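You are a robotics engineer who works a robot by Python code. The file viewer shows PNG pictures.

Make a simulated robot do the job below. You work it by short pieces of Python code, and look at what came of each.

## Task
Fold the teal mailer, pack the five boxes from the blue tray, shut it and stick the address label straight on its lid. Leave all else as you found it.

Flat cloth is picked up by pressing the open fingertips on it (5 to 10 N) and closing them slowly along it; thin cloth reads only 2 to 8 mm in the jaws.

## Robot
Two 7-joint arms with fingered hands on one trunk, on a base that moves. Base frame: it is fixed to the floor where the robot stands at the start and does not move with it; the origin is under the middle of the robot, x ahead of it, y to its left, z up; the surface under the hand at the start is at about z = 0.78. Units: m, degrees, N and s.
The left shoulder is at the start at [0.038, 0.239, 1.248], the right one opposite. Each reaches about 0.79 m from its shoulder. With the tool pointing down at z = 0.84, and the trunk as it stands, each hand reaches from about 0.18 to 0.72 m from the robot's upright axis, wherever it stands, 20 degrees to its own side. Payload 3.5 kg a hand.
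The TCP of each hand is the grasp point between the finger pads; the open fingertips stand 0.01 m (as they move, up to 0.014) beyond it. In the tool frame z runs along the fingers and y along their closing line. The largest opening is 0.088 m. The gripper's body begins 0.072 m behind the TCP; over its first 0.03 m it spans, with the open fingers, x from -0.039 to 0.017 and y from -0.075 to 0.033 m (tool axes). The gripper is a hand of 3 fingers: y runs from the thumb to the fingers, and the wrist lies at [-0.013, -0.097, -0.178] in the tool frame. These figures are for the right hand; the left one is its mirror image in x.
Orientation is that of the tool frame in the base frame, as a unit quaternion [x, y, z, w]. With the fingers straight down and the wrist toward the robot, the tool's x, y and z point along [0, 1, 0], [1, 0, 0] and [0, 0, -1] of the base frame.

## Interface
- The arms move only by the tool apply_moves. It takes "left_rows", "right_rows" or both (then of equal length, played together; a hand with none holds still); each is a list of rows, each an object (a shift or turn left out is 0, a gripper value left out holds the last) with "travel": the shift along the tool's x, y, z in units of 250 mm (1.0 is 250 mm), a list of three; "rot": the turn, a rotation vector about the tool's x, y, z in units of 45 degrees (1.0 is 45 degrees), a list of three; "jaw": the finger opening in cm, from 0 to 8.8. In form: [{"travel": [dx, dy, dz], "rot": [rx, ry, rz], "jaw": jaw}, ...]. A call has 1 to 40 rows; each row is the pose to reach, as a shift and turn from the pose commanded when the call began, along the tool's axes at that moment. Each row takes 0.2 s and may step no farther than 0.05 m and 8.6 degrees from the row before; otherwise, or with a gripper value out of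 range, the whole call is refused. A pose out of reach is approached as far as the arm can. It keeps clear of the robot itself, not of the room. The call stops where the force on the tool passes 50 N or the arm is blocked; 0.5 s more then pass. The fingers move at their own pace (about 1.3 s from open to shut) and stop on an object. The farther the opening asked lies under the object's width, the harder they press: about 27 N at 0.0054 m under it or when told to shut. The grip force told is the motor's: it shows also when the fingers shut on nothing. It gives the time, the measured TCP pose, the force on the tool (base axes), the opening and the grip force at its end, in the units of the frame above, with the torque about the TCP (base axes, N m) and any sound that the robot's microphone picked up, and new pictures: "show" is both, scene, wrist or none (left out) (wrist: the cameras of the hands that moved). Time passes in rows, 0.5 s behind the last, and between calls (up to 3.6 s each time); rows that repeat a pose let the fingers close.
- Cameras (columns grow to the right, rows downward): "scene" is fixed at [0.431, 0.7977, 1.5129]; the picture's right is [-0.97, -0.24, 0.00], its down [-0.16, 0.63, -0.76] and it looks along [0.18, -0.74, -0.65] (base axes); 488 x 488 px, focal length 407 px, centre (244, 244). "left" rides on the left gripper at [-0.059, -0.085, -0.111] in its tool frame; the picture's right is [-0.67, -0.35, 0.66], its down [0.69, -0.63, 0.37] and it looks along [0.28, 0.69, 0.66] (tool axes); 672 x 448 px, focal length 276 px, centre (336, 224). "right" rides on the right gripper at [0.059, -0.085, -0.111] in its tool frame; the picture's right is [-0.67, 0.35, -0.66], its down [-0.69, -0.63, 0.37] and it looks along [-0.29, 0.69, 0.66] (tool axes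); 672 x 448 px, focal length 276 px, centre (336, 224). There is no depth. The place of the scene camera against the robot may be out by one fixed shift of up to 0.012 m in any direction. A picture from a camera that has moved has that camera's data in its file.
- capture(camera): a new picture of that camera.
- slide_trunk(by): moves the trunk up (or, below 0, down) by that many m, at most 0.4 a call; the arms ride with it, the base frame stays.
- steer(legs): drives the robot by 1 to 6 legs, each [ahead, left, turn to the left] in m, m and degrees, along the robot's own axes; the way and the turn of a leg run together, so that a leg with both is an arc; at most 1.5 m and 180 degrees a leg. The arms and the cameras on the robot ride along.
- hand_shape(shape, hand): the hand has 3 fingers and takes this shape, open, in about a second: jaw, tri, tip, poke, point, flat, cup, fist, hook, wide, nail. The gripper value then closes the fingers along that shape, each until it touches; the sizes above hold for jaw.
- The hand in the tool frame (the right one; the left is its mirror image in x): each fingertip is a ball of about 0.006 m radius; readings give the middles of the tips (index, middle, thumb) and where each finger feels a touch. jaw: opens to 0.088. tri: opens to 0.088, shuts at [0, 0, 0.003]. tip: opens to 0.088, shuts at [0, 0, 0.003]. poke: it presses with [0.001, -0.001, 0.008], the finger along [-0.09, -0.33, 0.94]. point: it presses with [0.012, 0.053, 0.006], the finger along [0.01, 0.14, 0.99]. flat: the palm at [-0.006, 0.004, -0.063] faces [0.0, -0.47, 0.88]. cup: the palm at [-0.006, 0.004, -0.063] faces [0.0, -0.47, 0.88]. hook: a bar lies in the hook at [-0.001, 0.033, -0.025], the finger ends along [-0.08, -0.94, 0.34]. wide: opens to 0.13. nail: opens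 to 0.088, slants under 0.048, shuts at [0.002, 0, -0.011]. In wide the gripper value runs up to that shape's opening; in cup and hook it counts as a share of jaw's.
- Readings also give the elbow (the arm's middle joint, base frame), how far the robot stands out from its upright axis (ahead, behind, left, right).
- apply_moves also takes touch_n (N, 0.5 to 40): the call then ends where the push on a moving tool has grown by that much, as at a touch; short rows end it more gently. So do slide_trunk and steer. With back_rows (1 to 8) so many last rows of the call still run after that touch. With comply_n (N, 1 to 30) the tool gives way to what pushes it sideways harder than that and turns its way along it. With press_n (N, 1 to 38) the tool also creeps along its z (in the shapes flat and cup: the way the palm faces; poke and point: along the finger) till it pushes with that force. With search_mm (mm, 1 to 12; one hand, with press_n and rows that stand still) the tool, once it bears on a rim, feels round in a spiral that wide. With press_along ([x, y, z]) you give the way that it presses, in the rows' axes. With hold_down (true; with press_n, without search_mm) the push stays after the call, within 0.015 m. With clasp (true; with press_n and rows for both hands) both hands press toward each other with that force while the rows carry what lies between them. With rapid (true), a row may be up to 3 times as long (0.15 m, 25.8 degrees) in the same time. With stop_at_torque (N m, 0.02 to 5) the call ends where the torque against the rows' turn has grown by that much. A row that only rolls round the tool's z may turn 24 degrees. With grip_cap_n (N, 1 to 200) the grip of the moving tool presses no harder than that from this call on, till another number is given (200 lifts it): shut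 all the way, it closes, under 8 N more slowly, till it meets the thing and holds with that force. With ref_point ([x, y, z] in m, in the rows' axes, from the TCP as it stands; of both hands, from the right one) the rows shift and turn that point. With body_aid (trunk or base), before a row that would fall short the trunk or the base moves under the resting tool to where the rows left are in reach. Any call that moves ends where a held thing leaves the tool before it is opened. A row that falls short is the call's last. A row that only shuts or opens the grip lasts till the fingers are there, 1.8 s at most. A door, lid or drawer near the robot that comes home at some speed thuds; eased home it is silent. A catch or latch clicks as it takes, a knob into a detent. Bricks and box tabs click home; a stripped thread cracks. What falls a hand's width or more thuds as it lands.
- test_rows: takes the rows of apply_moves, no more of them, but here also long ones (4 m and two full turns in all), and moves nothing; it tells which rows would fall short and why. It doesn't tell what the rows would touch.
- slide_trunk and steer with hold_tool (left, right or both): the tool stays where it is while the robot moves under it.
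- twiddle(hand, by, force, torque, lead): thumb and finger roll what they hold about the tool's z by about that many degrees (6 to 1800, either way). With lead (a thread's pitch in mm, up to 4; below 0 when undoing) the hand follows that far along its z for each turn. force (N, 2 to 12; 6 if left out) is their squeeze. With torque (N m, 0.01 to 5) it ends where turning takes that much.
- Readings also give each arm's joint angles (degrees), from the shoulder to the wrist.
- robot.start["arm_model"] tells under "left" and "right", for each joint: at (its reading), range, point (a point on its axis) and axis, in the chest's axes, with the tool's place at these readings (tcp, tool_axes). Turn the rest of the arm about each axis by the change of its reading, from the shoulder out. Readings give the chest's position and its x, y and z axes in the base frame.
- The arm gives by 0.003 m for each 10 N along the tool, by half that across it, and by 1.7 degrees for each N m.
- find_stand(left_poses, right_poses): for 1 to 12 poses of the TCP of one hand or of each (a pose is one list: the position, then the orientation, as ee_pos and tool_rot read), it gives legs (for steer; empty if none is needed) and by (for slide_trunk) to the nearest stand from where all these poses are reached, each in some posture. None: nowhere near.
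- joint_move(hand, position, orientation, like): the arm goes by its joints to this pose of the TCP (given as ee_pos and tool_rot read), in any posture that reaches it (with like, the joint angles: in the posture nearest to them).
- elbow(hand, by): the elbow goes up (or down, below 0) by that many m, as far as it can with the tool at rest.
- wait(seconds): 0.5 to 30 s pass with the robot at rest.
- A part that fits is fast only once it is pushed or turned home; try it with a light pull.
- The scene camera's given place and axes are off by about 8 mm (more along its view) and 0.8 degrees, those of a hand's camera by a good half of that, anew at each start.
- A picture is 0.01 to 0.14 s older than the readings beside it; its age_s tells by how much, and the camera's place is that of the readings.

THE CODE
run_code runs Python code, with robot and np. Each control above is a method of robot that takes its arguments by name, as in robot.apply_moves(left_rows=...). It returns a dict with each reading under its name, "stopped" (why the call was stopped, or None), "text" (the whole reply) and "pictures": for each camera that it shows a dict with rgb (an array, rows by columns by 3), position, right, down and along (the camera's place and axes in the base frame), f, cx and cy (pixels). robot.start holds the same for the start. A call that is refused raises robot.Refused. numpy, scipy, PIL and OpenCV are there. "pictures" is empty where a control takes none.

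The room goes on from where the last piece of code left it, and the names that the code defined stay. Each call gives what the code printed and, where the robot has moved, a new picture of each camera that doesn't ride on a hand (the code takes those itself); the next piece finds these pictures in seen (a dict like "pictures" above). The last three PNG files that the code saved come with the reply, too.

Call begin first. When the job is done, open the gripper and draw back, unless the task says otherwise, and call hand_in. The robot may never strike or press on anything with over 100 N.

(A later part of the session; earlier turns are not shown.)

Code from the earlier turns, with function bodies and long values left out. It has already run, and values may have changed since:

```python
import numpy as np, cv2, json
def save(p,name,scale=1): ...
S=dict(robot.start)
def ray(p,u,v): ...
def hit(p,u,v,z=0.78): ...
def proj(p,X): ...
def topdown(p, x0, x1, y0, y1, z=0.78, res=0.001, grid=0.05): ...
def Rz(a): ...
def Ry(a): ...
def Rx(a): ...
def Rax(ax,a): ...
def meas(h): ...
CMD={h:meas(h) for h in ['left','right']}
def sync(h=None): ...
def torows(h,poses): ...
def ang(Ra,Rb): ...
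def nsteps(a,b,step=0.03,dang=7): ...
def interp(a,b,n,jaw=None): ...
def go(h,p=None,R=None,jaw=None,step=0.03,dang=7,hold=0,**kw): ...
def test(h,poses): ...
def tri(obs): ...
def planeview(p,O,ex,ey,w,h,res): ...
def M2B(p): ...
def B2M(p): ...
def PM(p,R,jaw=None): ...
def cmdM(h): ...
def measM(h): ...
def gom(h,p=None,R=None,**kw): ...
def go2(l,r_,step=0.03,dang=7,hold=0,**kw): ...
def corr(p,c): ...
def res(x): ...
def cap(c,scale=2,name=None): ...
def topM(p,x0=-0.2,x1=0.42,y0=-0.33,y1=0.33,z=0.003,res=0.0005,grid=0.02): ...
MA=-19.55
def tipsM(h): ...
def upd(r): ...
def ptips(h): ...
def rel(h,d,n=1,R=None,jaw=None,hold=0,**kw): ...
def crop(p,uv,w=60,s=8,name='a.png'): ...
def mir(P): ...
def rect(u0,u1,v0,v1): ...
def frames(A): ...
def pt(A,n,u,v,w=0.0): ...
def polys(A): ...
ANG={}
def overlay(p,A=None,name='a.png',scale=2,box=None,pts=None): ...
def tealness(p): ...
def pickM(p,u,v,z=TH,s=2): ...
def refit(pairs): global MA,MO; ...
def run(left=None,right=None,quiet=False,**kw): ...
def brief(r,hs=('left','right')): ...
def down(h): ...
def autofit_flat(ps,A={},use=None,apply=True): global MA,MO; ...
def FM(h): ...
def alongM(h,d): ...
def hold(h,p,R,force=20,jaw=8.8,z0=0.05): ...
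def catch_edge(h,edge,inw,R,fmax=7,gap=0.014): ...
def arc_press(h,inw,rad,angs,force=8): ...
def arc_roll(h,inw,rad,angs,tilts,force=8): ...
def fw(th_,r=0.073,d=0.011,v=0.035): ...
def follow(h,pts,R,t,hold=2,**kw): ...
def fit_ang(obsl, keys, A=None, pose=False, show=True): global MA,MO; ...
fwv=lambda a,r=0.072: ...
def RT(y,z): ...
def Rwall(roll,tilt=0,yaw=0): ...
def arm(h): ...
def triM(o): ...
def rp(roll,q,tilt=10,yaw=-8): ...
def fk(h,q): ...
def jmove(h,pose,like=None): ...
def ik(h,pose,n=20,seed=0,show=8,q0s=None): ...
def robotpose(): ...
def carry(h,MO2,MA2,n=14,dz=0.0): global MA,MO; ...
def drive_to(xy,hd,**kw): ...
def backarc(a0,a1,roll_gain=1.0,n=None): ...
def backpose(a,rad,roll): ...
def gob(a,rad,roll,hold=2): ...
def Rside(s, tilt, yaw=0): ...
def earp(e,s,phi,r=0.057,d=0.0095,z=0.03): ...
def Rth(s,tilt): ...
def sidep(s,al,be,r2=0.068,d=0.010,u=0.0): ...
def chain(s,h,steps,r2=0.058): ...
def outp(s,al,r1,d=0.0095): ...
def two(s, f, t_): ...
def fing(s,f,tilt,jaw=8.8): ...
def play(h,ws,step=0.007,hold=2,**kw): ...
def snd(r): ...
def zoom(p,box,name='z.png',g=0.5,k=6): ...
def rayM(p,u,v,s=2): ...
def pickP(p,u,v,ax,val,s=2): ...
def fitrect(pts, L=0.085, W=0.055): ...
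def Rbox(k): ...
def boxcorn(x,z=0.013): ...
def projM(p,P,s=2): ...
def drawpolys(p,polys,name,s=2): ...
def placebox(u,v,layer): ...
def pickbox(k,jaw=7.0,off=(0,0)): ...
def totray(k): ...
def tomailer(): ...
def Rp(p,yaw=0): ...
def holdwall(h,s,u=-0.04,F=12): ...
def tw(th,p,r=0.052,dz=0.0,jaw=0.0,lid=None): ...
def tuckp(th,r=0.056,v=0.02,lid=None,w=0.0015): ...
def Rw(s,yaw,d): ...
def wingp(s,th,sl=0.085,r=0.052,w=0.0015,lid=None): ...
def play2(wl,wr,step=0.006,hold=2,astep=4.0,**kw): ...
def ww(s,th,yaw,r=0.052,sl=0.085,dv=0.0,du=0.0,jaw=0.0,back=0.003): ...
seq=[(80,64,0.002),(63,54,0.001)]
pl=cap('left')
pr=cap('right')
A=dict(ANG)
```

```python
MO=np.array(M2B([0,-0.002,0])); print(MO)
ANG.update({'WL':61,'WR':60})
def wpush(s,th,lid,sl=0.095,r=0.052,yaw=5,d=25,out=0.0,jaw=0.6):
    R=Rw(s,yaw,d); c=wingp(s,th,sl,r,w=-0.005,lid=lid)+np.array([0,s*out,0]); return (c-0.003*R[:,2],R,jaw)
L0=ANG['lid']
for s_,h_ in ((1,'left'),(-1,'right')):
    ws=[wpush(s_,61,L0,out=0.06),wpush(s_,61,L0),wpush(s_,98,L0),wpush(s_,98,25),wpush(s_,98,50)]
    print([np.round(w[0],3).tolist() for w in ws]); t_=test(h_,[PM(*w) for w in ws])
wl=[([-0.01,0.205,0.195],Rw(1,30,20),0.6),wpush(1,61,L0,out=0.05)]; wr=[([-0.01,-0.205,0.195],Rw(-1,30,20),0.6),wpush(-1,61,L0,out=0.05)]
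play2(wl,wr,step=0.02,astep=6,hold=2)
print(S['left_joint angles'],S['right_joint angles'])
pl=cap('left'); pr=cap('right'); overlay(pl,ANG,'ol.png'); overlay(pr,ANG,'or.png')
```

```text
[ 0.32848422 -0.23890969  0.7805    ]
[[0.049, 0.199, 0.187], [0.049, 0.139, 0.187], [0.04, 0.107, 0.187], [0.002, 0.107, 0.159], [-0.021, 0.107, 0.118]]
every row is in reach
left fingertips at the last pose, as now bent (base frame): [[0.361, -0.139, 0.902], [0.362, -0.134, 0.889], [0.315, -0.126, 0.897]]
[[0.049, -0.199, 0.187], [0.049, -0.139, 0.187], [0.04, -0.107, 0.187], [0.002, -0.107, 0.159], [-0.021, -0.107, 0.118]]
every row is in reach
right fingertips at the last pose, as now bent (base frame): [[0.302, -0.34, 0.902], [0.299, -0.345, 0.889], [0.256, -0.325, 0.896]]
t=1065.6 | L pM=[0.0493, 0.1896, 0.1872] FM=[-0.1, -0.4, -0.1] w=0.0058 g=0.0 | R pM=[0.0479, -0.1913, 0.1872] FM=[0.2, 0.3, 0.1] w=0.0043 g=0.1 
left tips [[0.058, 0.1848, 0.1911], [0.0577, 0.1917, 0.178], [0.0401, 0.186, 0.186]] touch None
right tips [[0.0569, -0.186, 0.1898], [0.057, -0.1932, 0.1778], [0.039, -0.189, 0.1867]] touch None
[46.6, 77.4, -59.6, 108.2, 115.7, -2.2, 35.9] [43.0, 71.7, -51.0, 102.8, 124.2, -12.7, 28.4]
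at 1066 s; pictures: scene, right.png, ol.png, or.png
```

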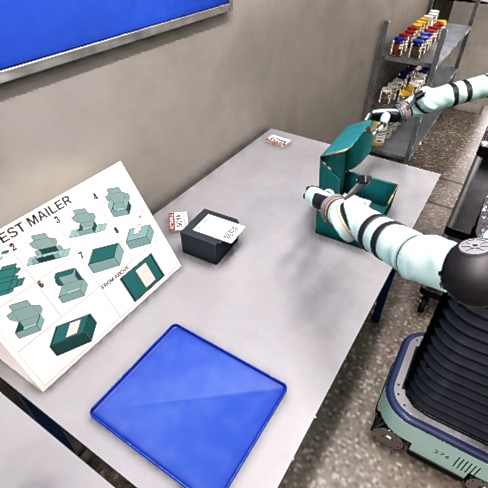

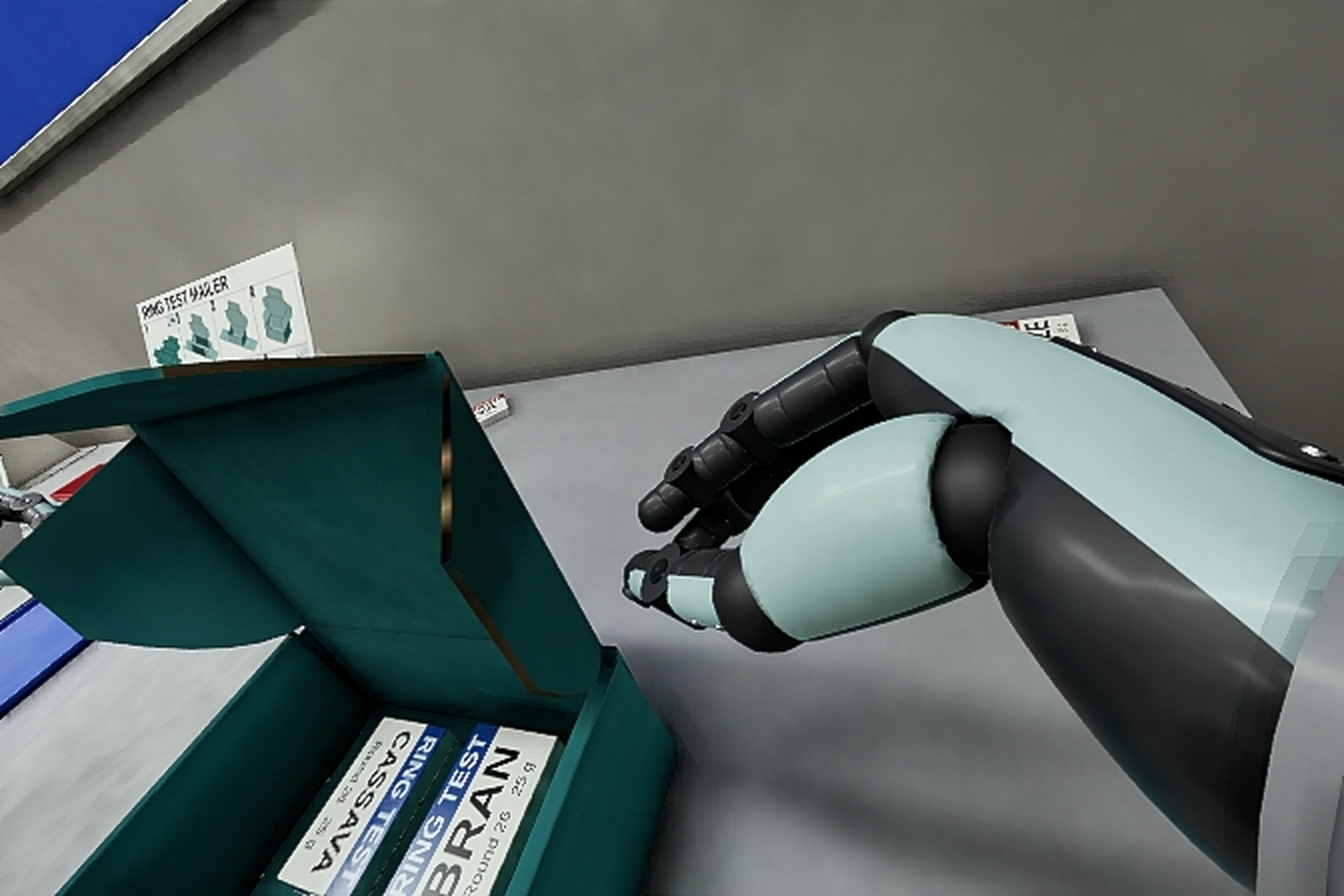

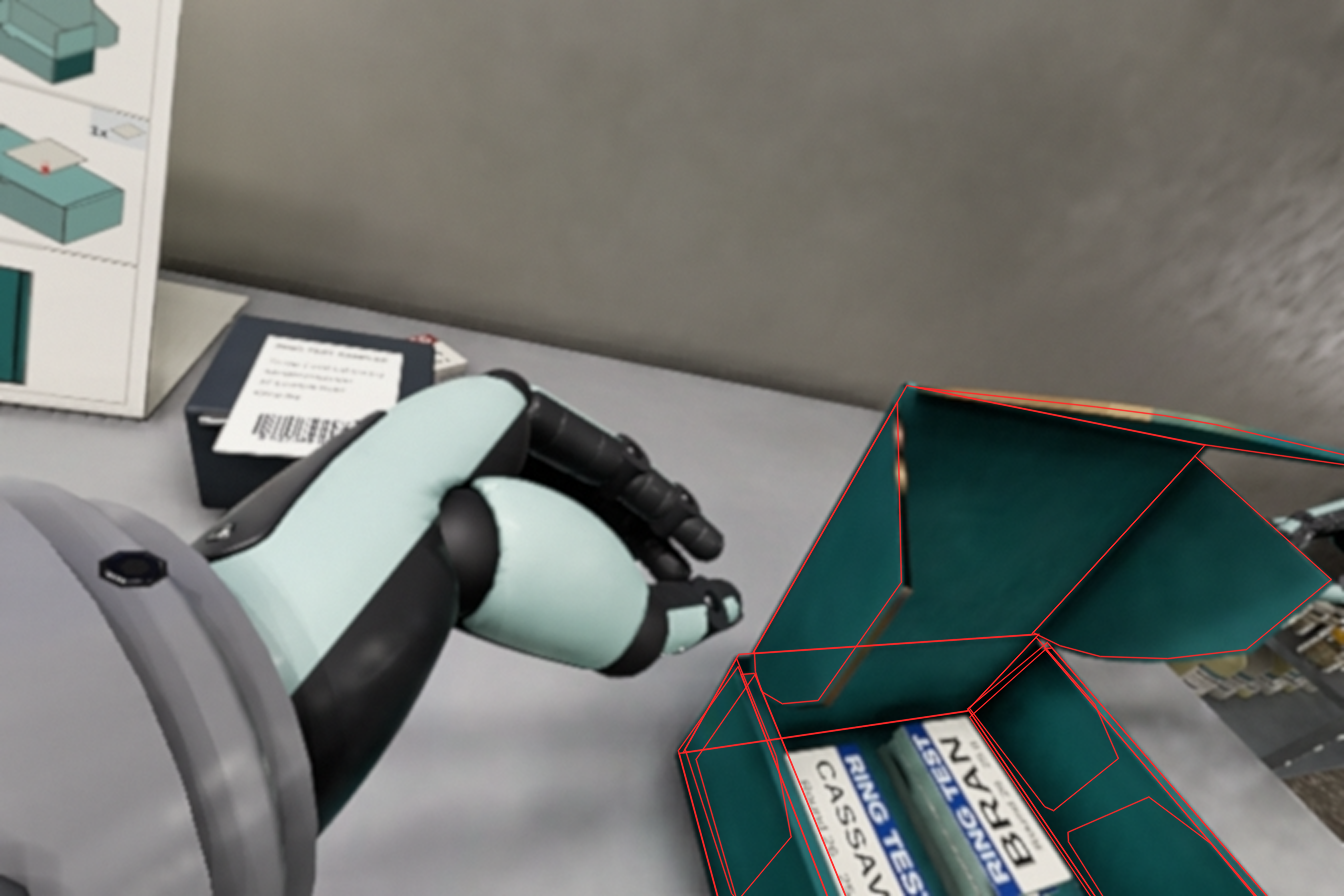

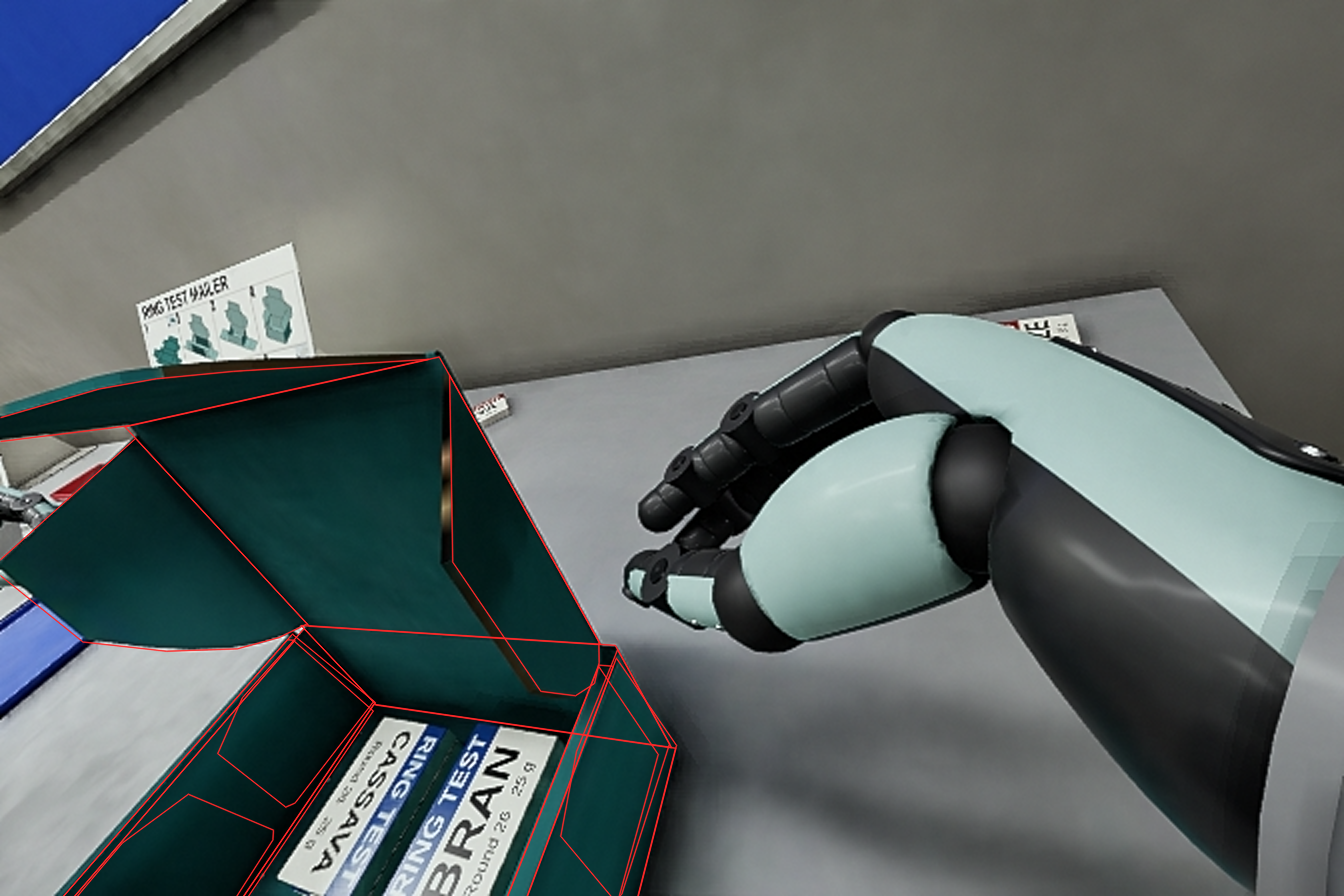

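```python
def both(seq,**kw):
    return play2([wpush(1,*a) for a in seq],[wpush(-1,*a) for a in seq],**kw)
play2([wpush(1,61,L0,out=0.012)],[wpush(-1,61,L0,out=0.012)],step=0.012,hold=0,quiet=True)
both([(61,L0),(75,L0),(88,L0+1),(98,L0+2)],step=0.004)
both([(98,8),(98,15)],step=0.004)
pl=cap('left'); pr=cap('right'); A=dict(ANG); A.update({'WL':98,'WR':98,'lid':15}); overlay(pl,A,'ol.png'); overlay(pr,A,'or.png')
```

```text
left tips [[0.0577, 0.1469, 0.1896], [0.0574, 0.1538, 0.1765], [0.0397, 0.1481, 0.1845]] touch None
right tips [[0.0592, -0.1449, 0.1891], [0.0593, -0.152, 0.1771], [0.0413, -0.1479, 0.186]] touch None
t=1070.7 | L pM=[0.0354, 0.1071, 0.1861] FM=[-0.0, 2.7, 0.4] w=0.0042 g=0.2 | R pM=[0.0351, -0.1082, 0.1852] FM=[0.2, -2.8, -0.1] w=0.0041 g=0.0 
left tips [[0.0452, 0.1018, 0.1885], [0.0438, 0.1091, 0.1769], [0.0261, 0.1034, 0.1849]] touch [[0.0471, 0.0947, 0.1898], None, None]
right tips [[0.0441, -0.103, 0.1878], [0.0442, -0.1102, 0.1758], [0.026, -0.1039, 0.1851]] touch [[0.0465, -0.0956, 0.1899], None, None]
t=1072.8 | L pM=[0.0151, 0.1066, 0.1725] FM=[0.0, 1.1, 0.3] w=0.0047 g=0.0 | R pM=[0.0155, -0.1082, 0.1721] FM=[0.5, -1.2, 0.2] w=0.0041 g=0.0 
left tips [[0.0241, 0.1025, 0.175], [0.0235, 0.1086, 0.1633], [0.0058, 0.1029, 0.1713]] touch [[0.0248, 0.0942, 0.1764], None, None]
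right tips [[0.0245, -0.103, 0.1747], [0.0246, -0.1102, 0.1627], [0.0059, -0.1047, 0.1725]] touch [[0.0261, -0.0958, 0.1764], None, None]
at 1073 s; pictures: scene, right.png, ol.png, or.png
```

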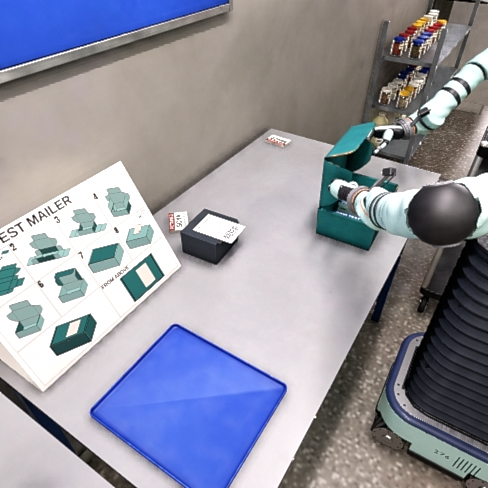

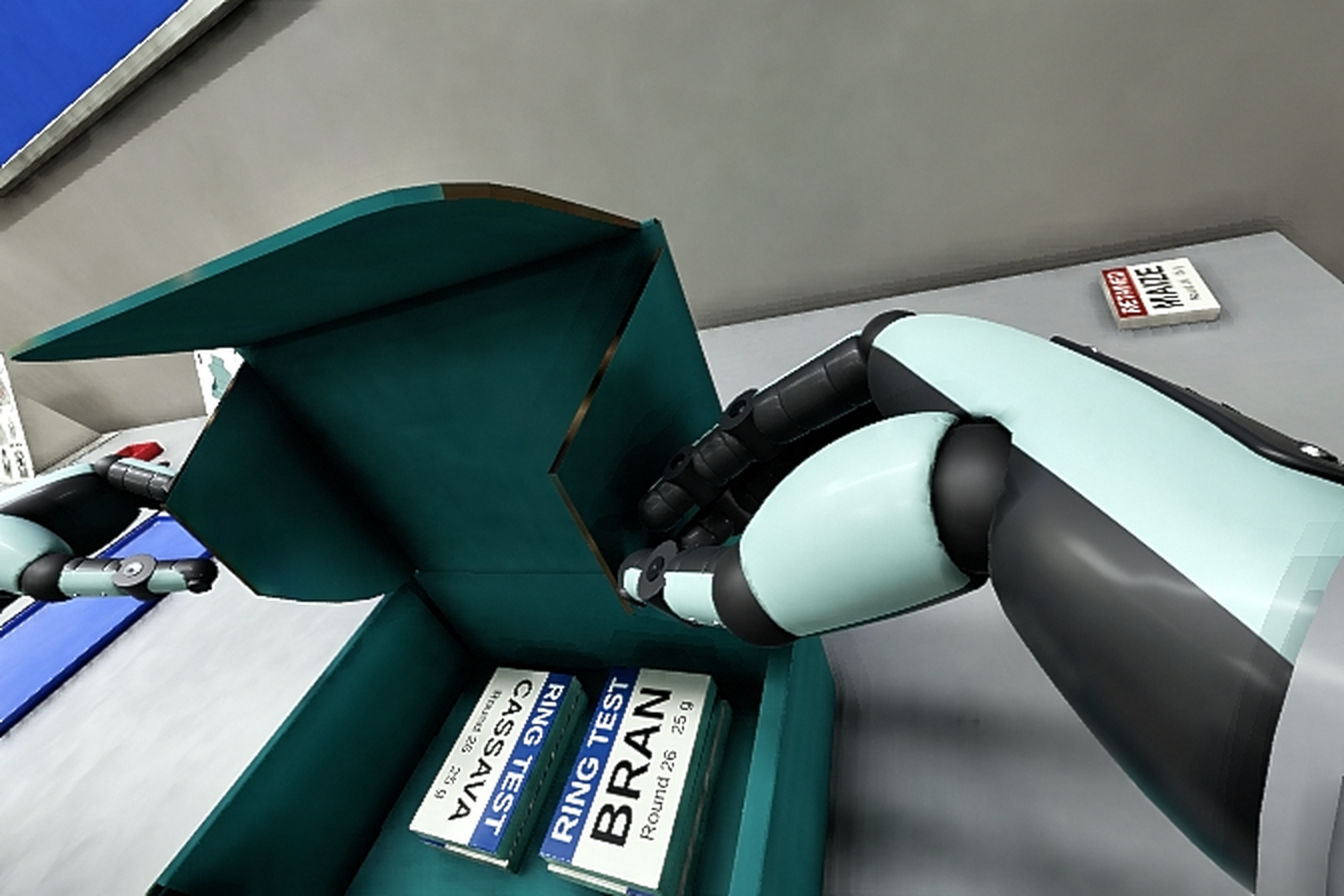

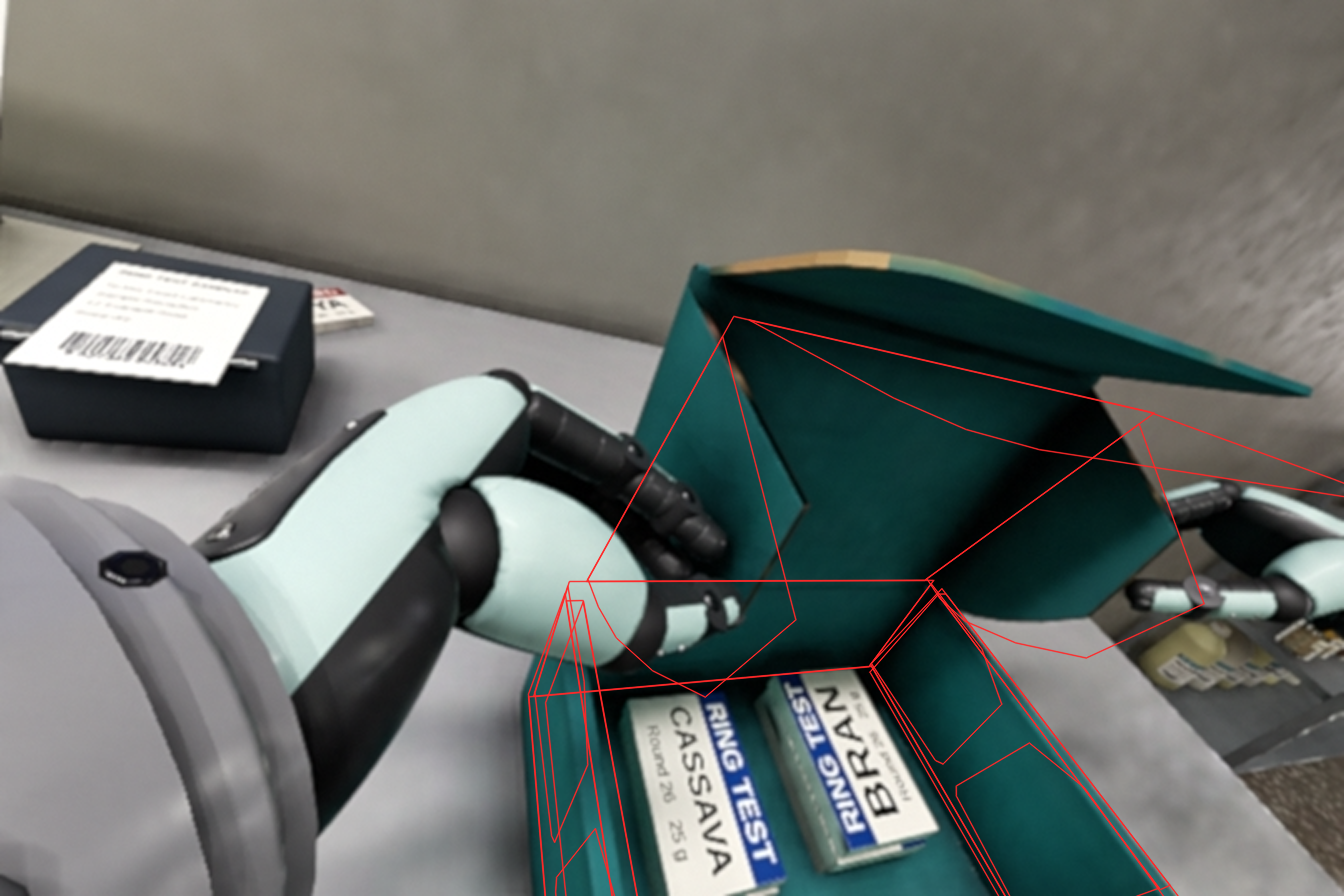

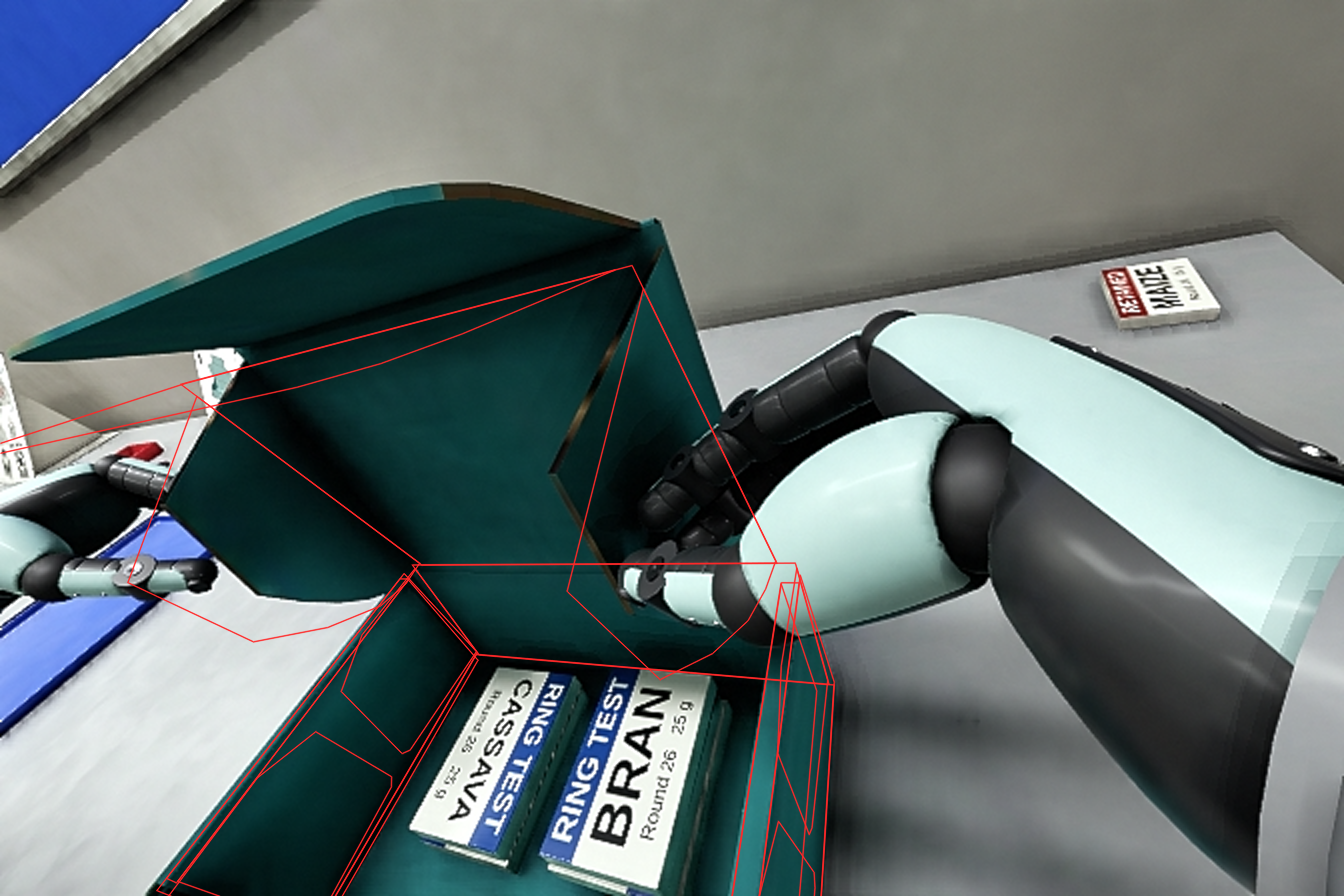

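```python
def rel2(dl,n=1,hold=1,**kw):
    pL,RL=cmdM('left')[:2]; pR,RR=cmdM('right')[:2]
    d=np.array(dl,float)
    return play2([(pL+d,RL,CMD['left'][2] if len(CMD['left'])>2 else None)],[(pR+d*[1,-1,1],RR,CMD['right'][2] if len(CMD['right'])>2 else None)],hold=hold,**kw)
play2([([0.025,0.125,0.178],Rw(1,5,25),0.6),([0.03,0.19,0.19],Rw(1,5,25),0.6)],[([0.025,-0.125,0.178],Rw(-1,5,25),0.6),([0.03,-0.19,0.19],Rw(-1,5,25),0.6)],step=0.008,hold=1)
pl=cap('left'); pr=cap('right'); A=dict(ANG); A.update({'WL':72,'WR':72,'lid':1}); overlay(pl,A,'ol.png'); overlay(pr,A,'or.png')
```

```text
t=1075.7 | L pM=[0.0307, 0.1916, 0.1897] FM=[-0.7, 0.7, 0.4] w=0.0048 g=0.0 | R pM=[0.029, -0.1915, 0.1901] FM=[-0.5, -0.5, 0.5] w=0.0039 g=0.1 
left tips [[0.0396, 0.1875, 0.1922], [0.0391, 0.1937, 0.1805], [0.0214, 0.188, 0.1885]] touch None
right tips [[0.038, -0.1863, 0.1927], [0.0381, -0.1935, 0.1807], [0.0195, -0.188, 0.1885]] touch None
at 1076 s; pictures: scene, right.png, ol.png, or.png
```

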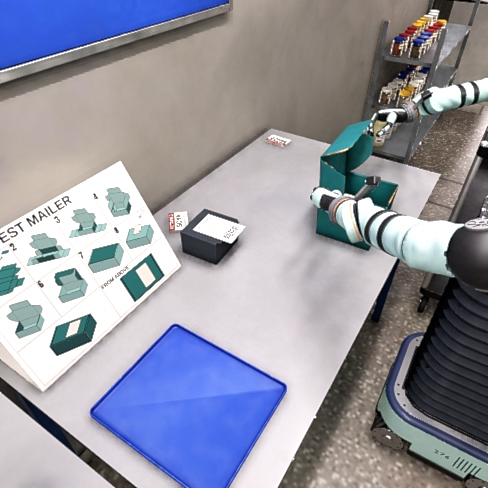

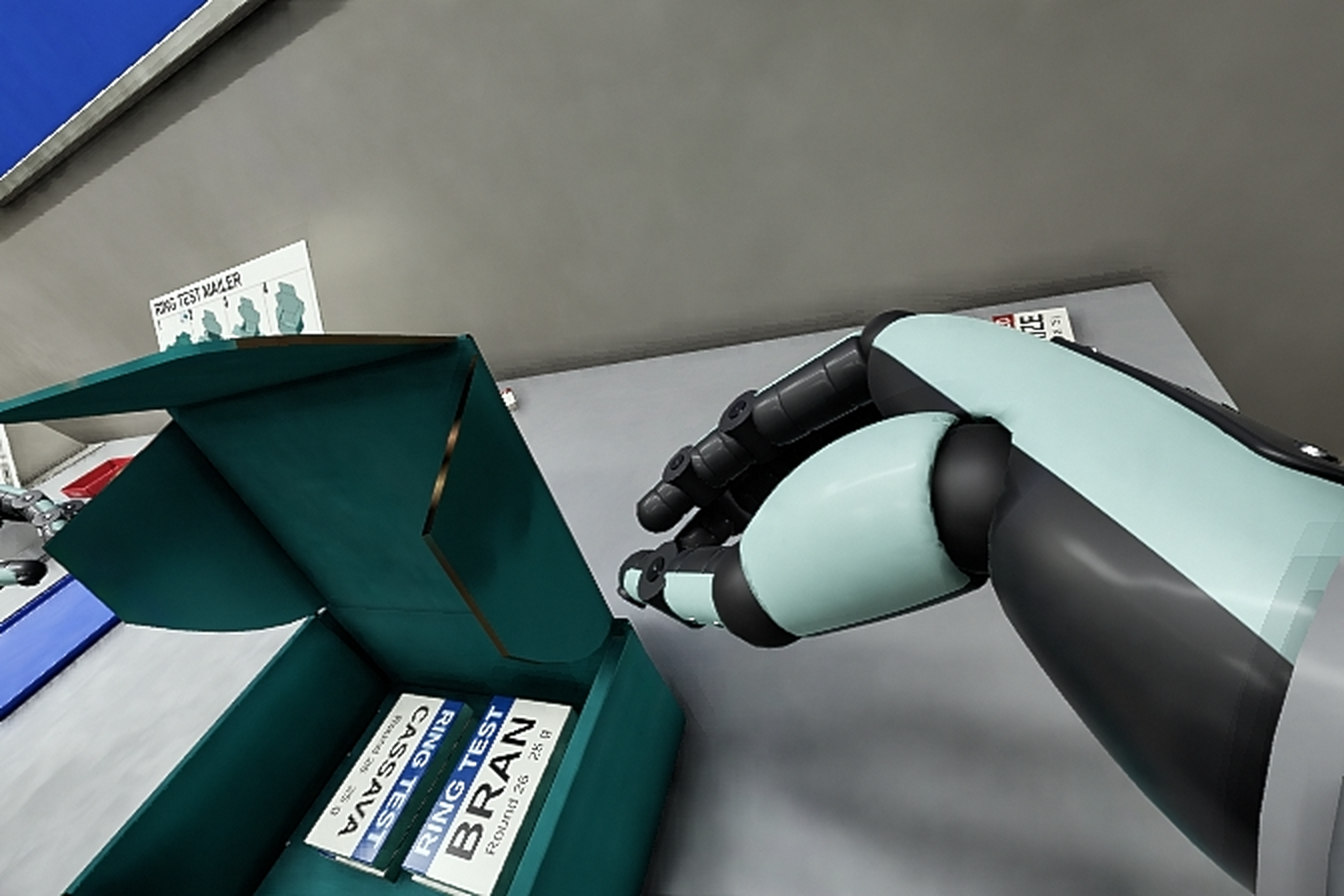

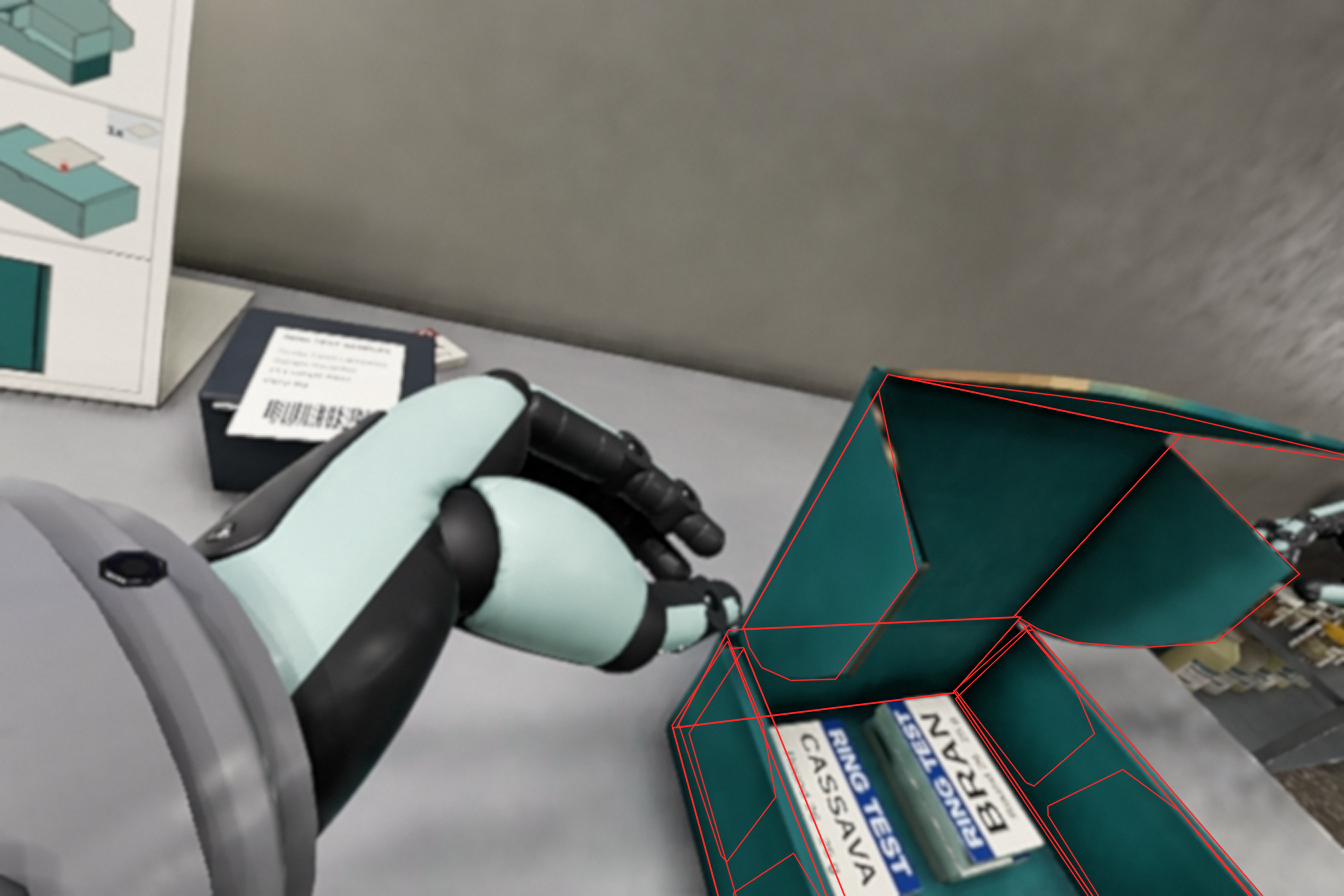

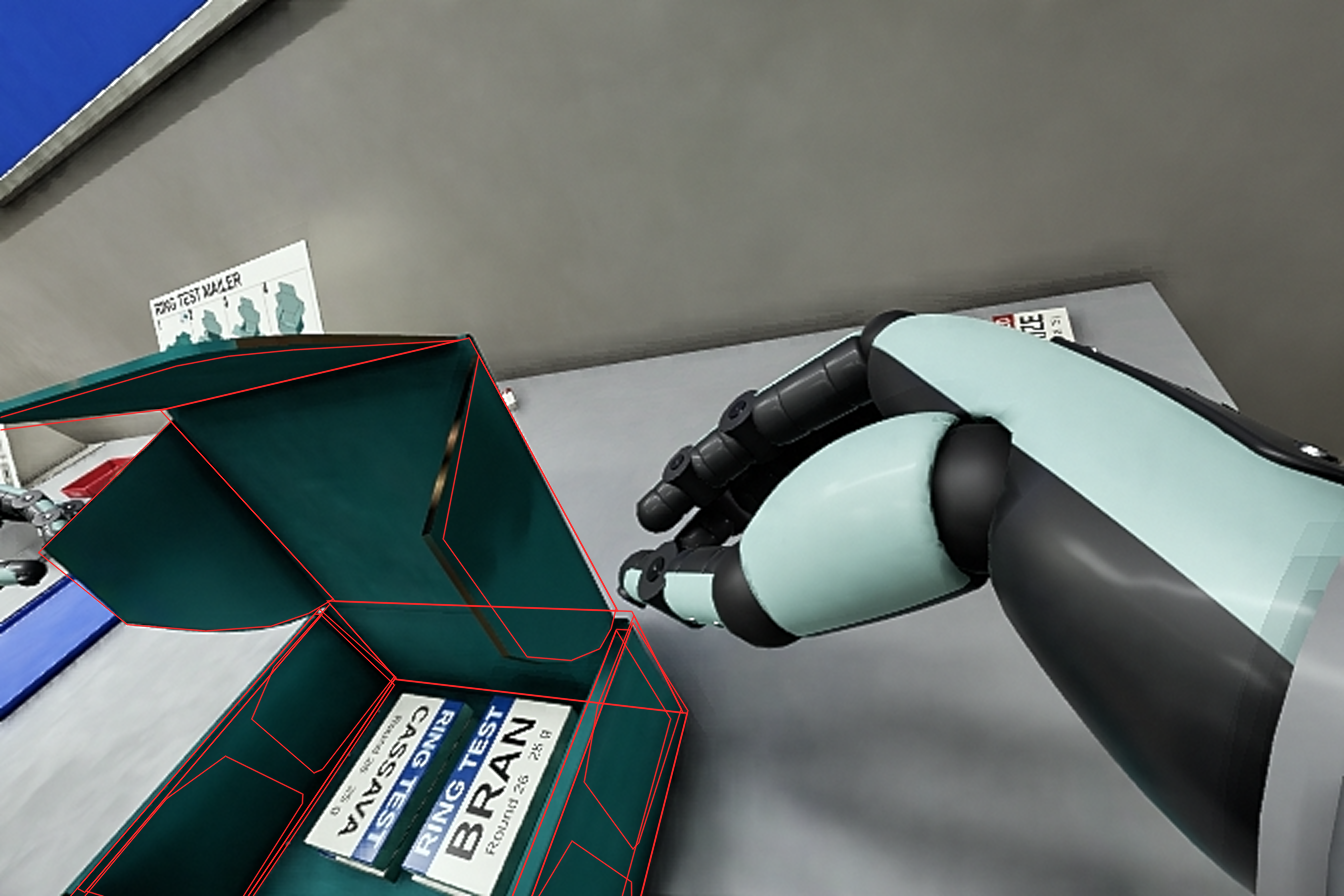

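```python
ANG.update({'WL':73,'WR':74})
obs=[(pr,'lid',0.308,-0.107,0.0,469,334),(pr,'lid',0.16,0.107,0.003,325,607),(pr,'base',0.076,-0.1175,0,684,716),(pr,'WR',0.276,-0.181,0.0015,426,535),(pr,'WL',0.276,0.181,0.003,44,549),
     (pl,'lid',0.308,0.107,0.0,875,366),(pl,'WL',0.276,0.181,0.0015,925,565),(pl,'base',0.076,0.1175,0,668,727),(pl,'lid',0.16,-0.107,0.003,1018,617),(pl,'WR',0.276,-0.181,0.003,1293,572),(pr,'lid',0.308,0.107,0.003,167,410),(pl,'lid',0.308,-0.107,0.003,1168,434)]
fit_ang(obs,['lid','B','WL','WR'],pose=True); print(MO,MA,{k:round(float(v),1) for k,v in ANG.items()})
def corner(s,lid,thw=95,lift=0.0,out=0.0,rt=0.022,vt=0.078,sl=0.085,r=0.042,tk=None):
    A=dict(ANG); A['lid']=lid; A['tuck']=ANG['tuck'] if tk is None else tk
    F=np.array(pt(A,'tuck',0.308+rt,s*vt,-0.006-lift)); T=wingp(s,95,sl,r,w=-0.006,lid=lid)
    y=F-T; D=np.linalg.norm(y); y/=D
    z=np.array([0,-s,0.]); z-=y*(z@y); z/=np.linalg.norm(z)
    R=np.column_stack([np.cross(y,z),y,z])
    sh=wingp(s,thw,sl,r,w=-0.006,lid=lid)-T
    p=(F+T)/2-0.003*z-(0.002*s)*R[:,0]*0.5+np.array([0,sh[1]+s*out,0])
    return (p,R,round(float((D-0.012)*100),2))
L0=ANG['lid']
for s_,h_ in ((1,'left'),(-1,'right')):
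    ws=[corner(s_,L0,74,0.006,0.06),corner(s_,L0,74,0.003),corner(s_,L0),corner(s_,25),corner(s_,50)]
    for w in ws: print(np.round(w[0],3),np.round(w[1][:,1],2),np.round(w[1][:,2],2),w[2])
    t_=test(h_,[PM(*w) for w in ws])
overlay(pl,ANG,'ol.png'); overlay(pr,ANG,'or.png')
```

```text
{'lid': np.float64(0.2), 'B': np.float64(84.3), 'WL': np.float64(76.5), 'WR': np.float64(74.2)} [-0.8  3.1 -0.2] res [0.4, 0.6, 2.3, -1.5, -1.0, -0.5, -0.5, -2.1, -0.1, -0.9, 0.1, 1.0, 0.4, -1.6, 0.3, 1.1, -2.0, 2.1, -0.7, -1.3, -3.1, -0.3, 4.4, -0.0]
[ 0.3285753  -0.23569544  0.7805    ] -16.699486604575686 {'F': 86.8, 'B': 84.3, 'lid': 0.2, 'BeR': 90.7, 'FeR': 88.8, 'BeL': 90.0, 'FeL': 90.0, 'SL': 90.0, 'TL': 90.0, 'IL': 90.0, 'SR': 90.0, 'TR': 90.0, 'IR': 90.0, 'tuck': 67.0, 'WL': 76.5, 'WR': 74.2}
[0.067 0.172 0.216] [ 0.37 -0.34  0.86] [-0.14 -0.94 -0.31] 8.04
[0.066 0.111 0.215] [ 0.37 -0.35  0.86] [-0.14 -0.94 -0.32] 7.75
[0.066 0.096 0.214] [ 0.37 -0.36  0.86] [-0.14 -0.93 -0.33] 7.48
[0.014 0.096 0.194] [-0.03 -0.36  0.93] [ 0.01 -0.93 -0.36] 7.48
[-0.025  0.096  0.155] [-0.42 -0.36  0.83] [ 0.16 -0.93 -0.32] 7.48
every row is in reach
left fingertips at the last pose, as now bent (base frame): [[0.323, -0.141, 0.939], [0.335, -0.145, 0.946], [0.337, -0.138, 0.926]]
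[ 0.067 -0.172  0.216] [0.37 0.34 0.86] [-0.14  0.94 -0.31] 8.04
[ 0.066 -0.111  0.215] [0.37 0.35 0.86] [-0.14  0.94 -0.32] 7.75
[ 0.066 -0.096  0.214] [0.37 0.36 0.86] [-0.14  0.93 -0.33] 7.48
[ 0.014 -0.096  0.194] [-0.03  0.36  0.93] [ 0.01  0.93 -0.36] 7.48
[-0.025 -0.096  0.155] [-0.42  0.36  0.83] [ 0.16  0.93 -0.32] 7.48
every row is in reach
right fingertips at the last pose, as now bent (base frame): [[0.273, -0.311, 0.938], [0.284, -0.315, 0.945], [0.282, -0.322, 0.925]]
at 1076 s; pictures: scene, ol.png, or.png
```

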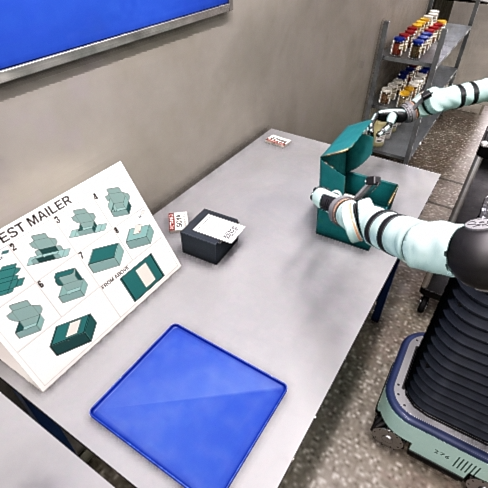

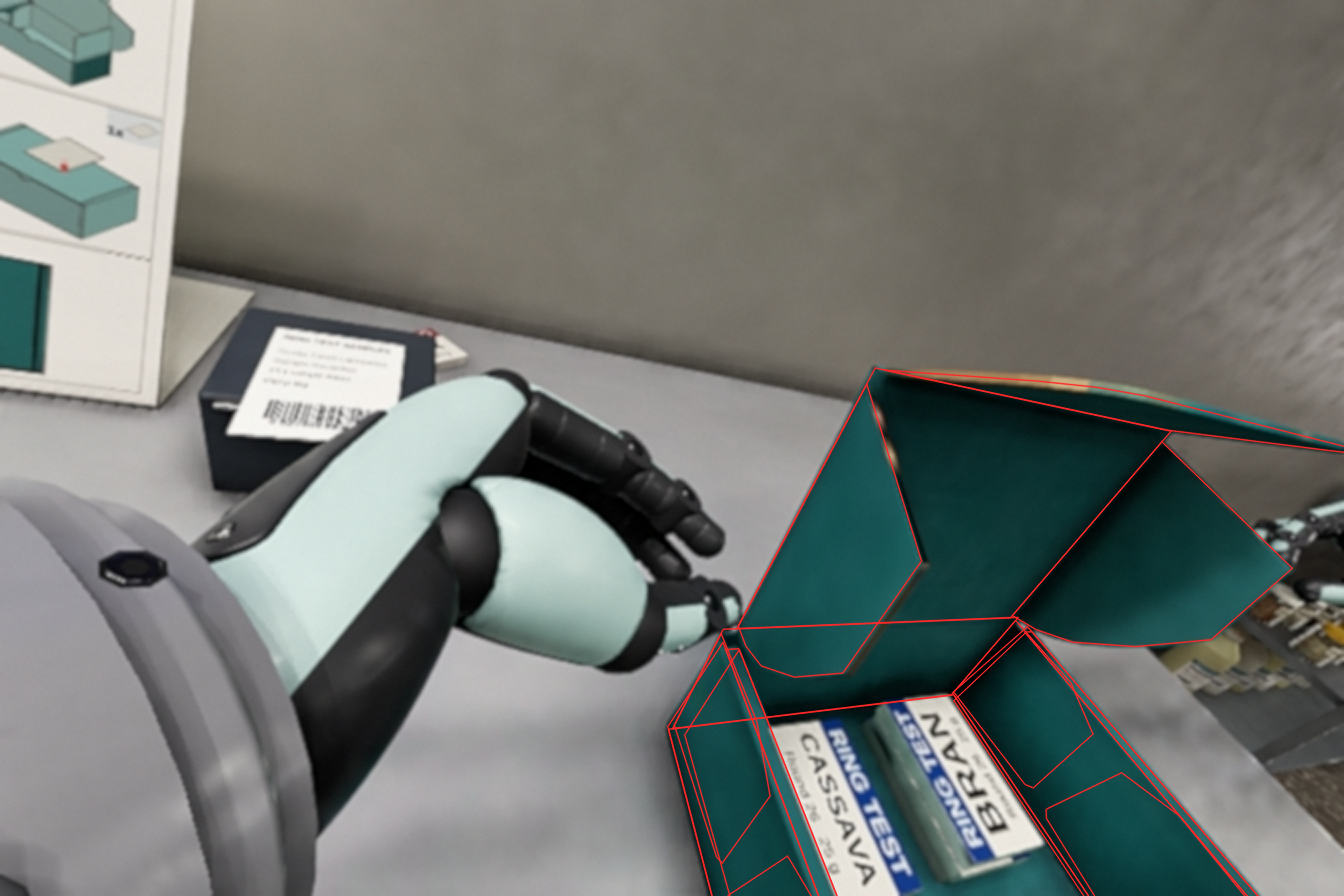

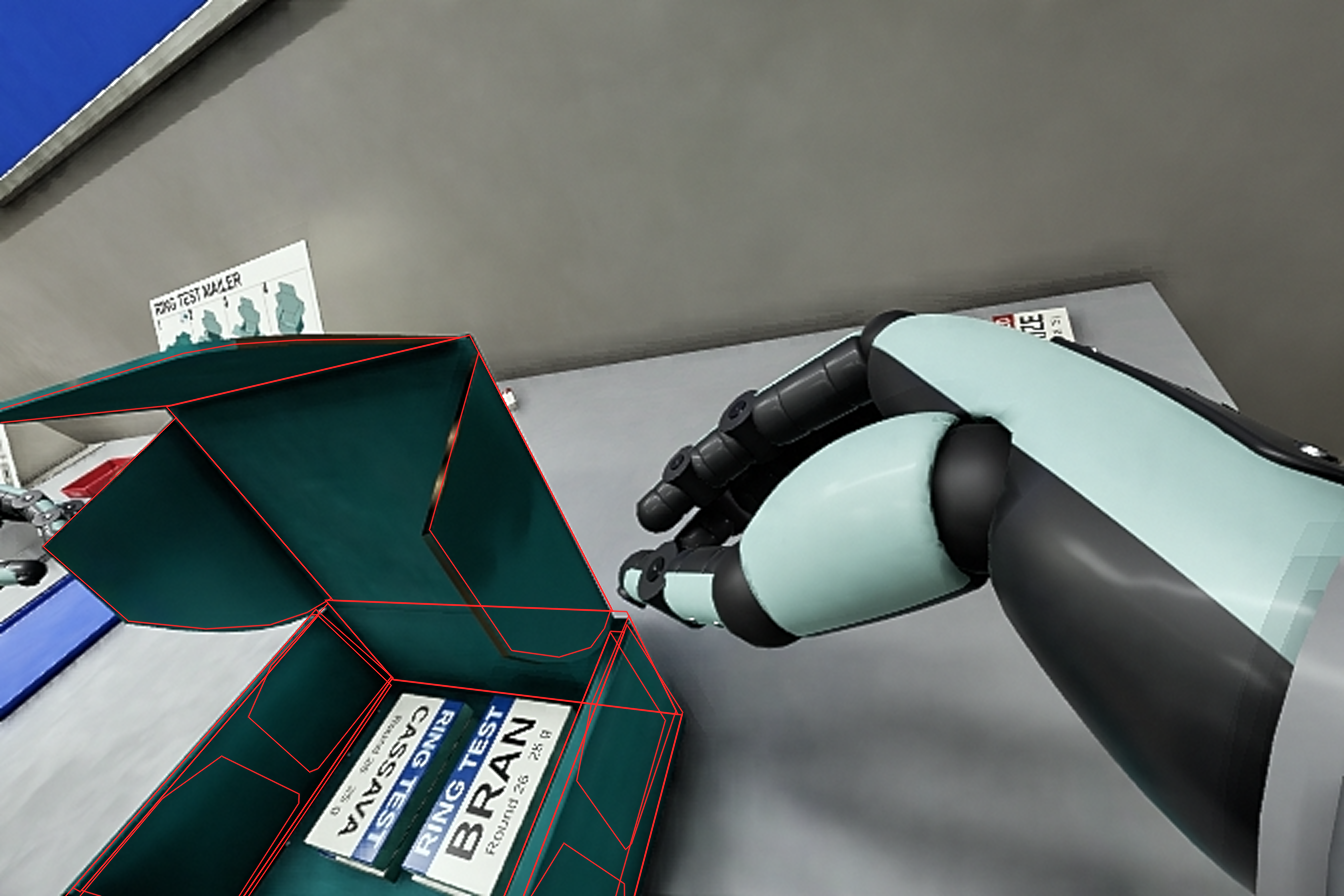

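```python
def cboth(seq,**kw):
    return play2([corner(1,*a) for a in seq],[corner(-1,*a) for a in seq],**kw)
cboth([(L0,74,0.008,0.07)],step=0.02,astep=6,hold=3)
print(S['left_joint angles'],S['right_joint angles'])
cboth([(L0,74,0.008,0.005)],step=0.01,hold=1)
cboth([(L0,85,0.004),(L0,95,0.003)],step=0.003,hold=2)
pl=cap('left'); pr=cap('right'); A=dict(ANG); A.update({'WL':95,'WR':95}); overlay(pl,A,'ol.png'); overlay(pr,A,'or.png')
```

```text
t=1079.2 | L pM=[0.0676, 0.1824, 0.2165] FM=[0.2, 0.2, 0.2] w=0.0788 g=0.1 | R pM=[0.068, -0.1806, 0.2175] FM=[-0.1, 0.1, -0.5] w=0.0798 g=0.1 
left tips [[0.0808, 0.1633, 0.2574], [0.0927, 0.1639, 0.2521], [0.0487, 0.1963, 0.1761]] touch None
right tips [[0.0792, -0.1626, 0.2589], [0.0933, -0.1615, 0.2527], [0.0496, -0.1941, 0.1765]] touch None
[63.5, 56.5, -79.8, 59.8, 0.1, 91.5, 53.2] [46.1, 22.0, 10.5, 50.5, 156.7, -112.2, -24.8]
t=1081.0 | L pM=[0.0673, 0.114, 0.2182] FM=[0.1, -1.6, 0.5] w=0.0788 g=0.0 | R pM=[0.0677, -0.116, 0.217] FM=[0.3, 0.9, 0.3] w=0.0798 g=0.0 
left tips [[0.0802, 0.0952, 0.2593], [0.0921, 0.0957, 0.2541], [0.0488, 0.1277, 0.1775]] touch None
right tips [[0.079, -0.098, 0.2584], [0.0931, -0.097, 0.2521], [0.0493, -0.1296, 0.176]] touch None
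t=1083.5 | L pM=[0.0664, 0.0971, 0.2148] FM=[0.2, 0.0, -0.2] w=0.0819 g=0.0 | R pM=[0.0668, -0.096, 0.2145] FM=[-0.2, -1.3, 0.5] w=0.0795 g=0.0 
left tips [[0.0775, 0.0788, 0.2536], [0.091, 0.0789, 0.2478], [0.0463, 0.116, 0.1685]] touch [None, None, [0.0458, 0.1105, 0.1694]]
right tips [[0.0773, -0.076, 0.2507], [0.0911, -0.0766, 0.2489], [0.049, -0.1101, 0.1739]] touch [None, None, [0.0493, -0.1054, 0.1747]]
at 1084 s; pictures: scene, right.png, ol.png, or.png
```

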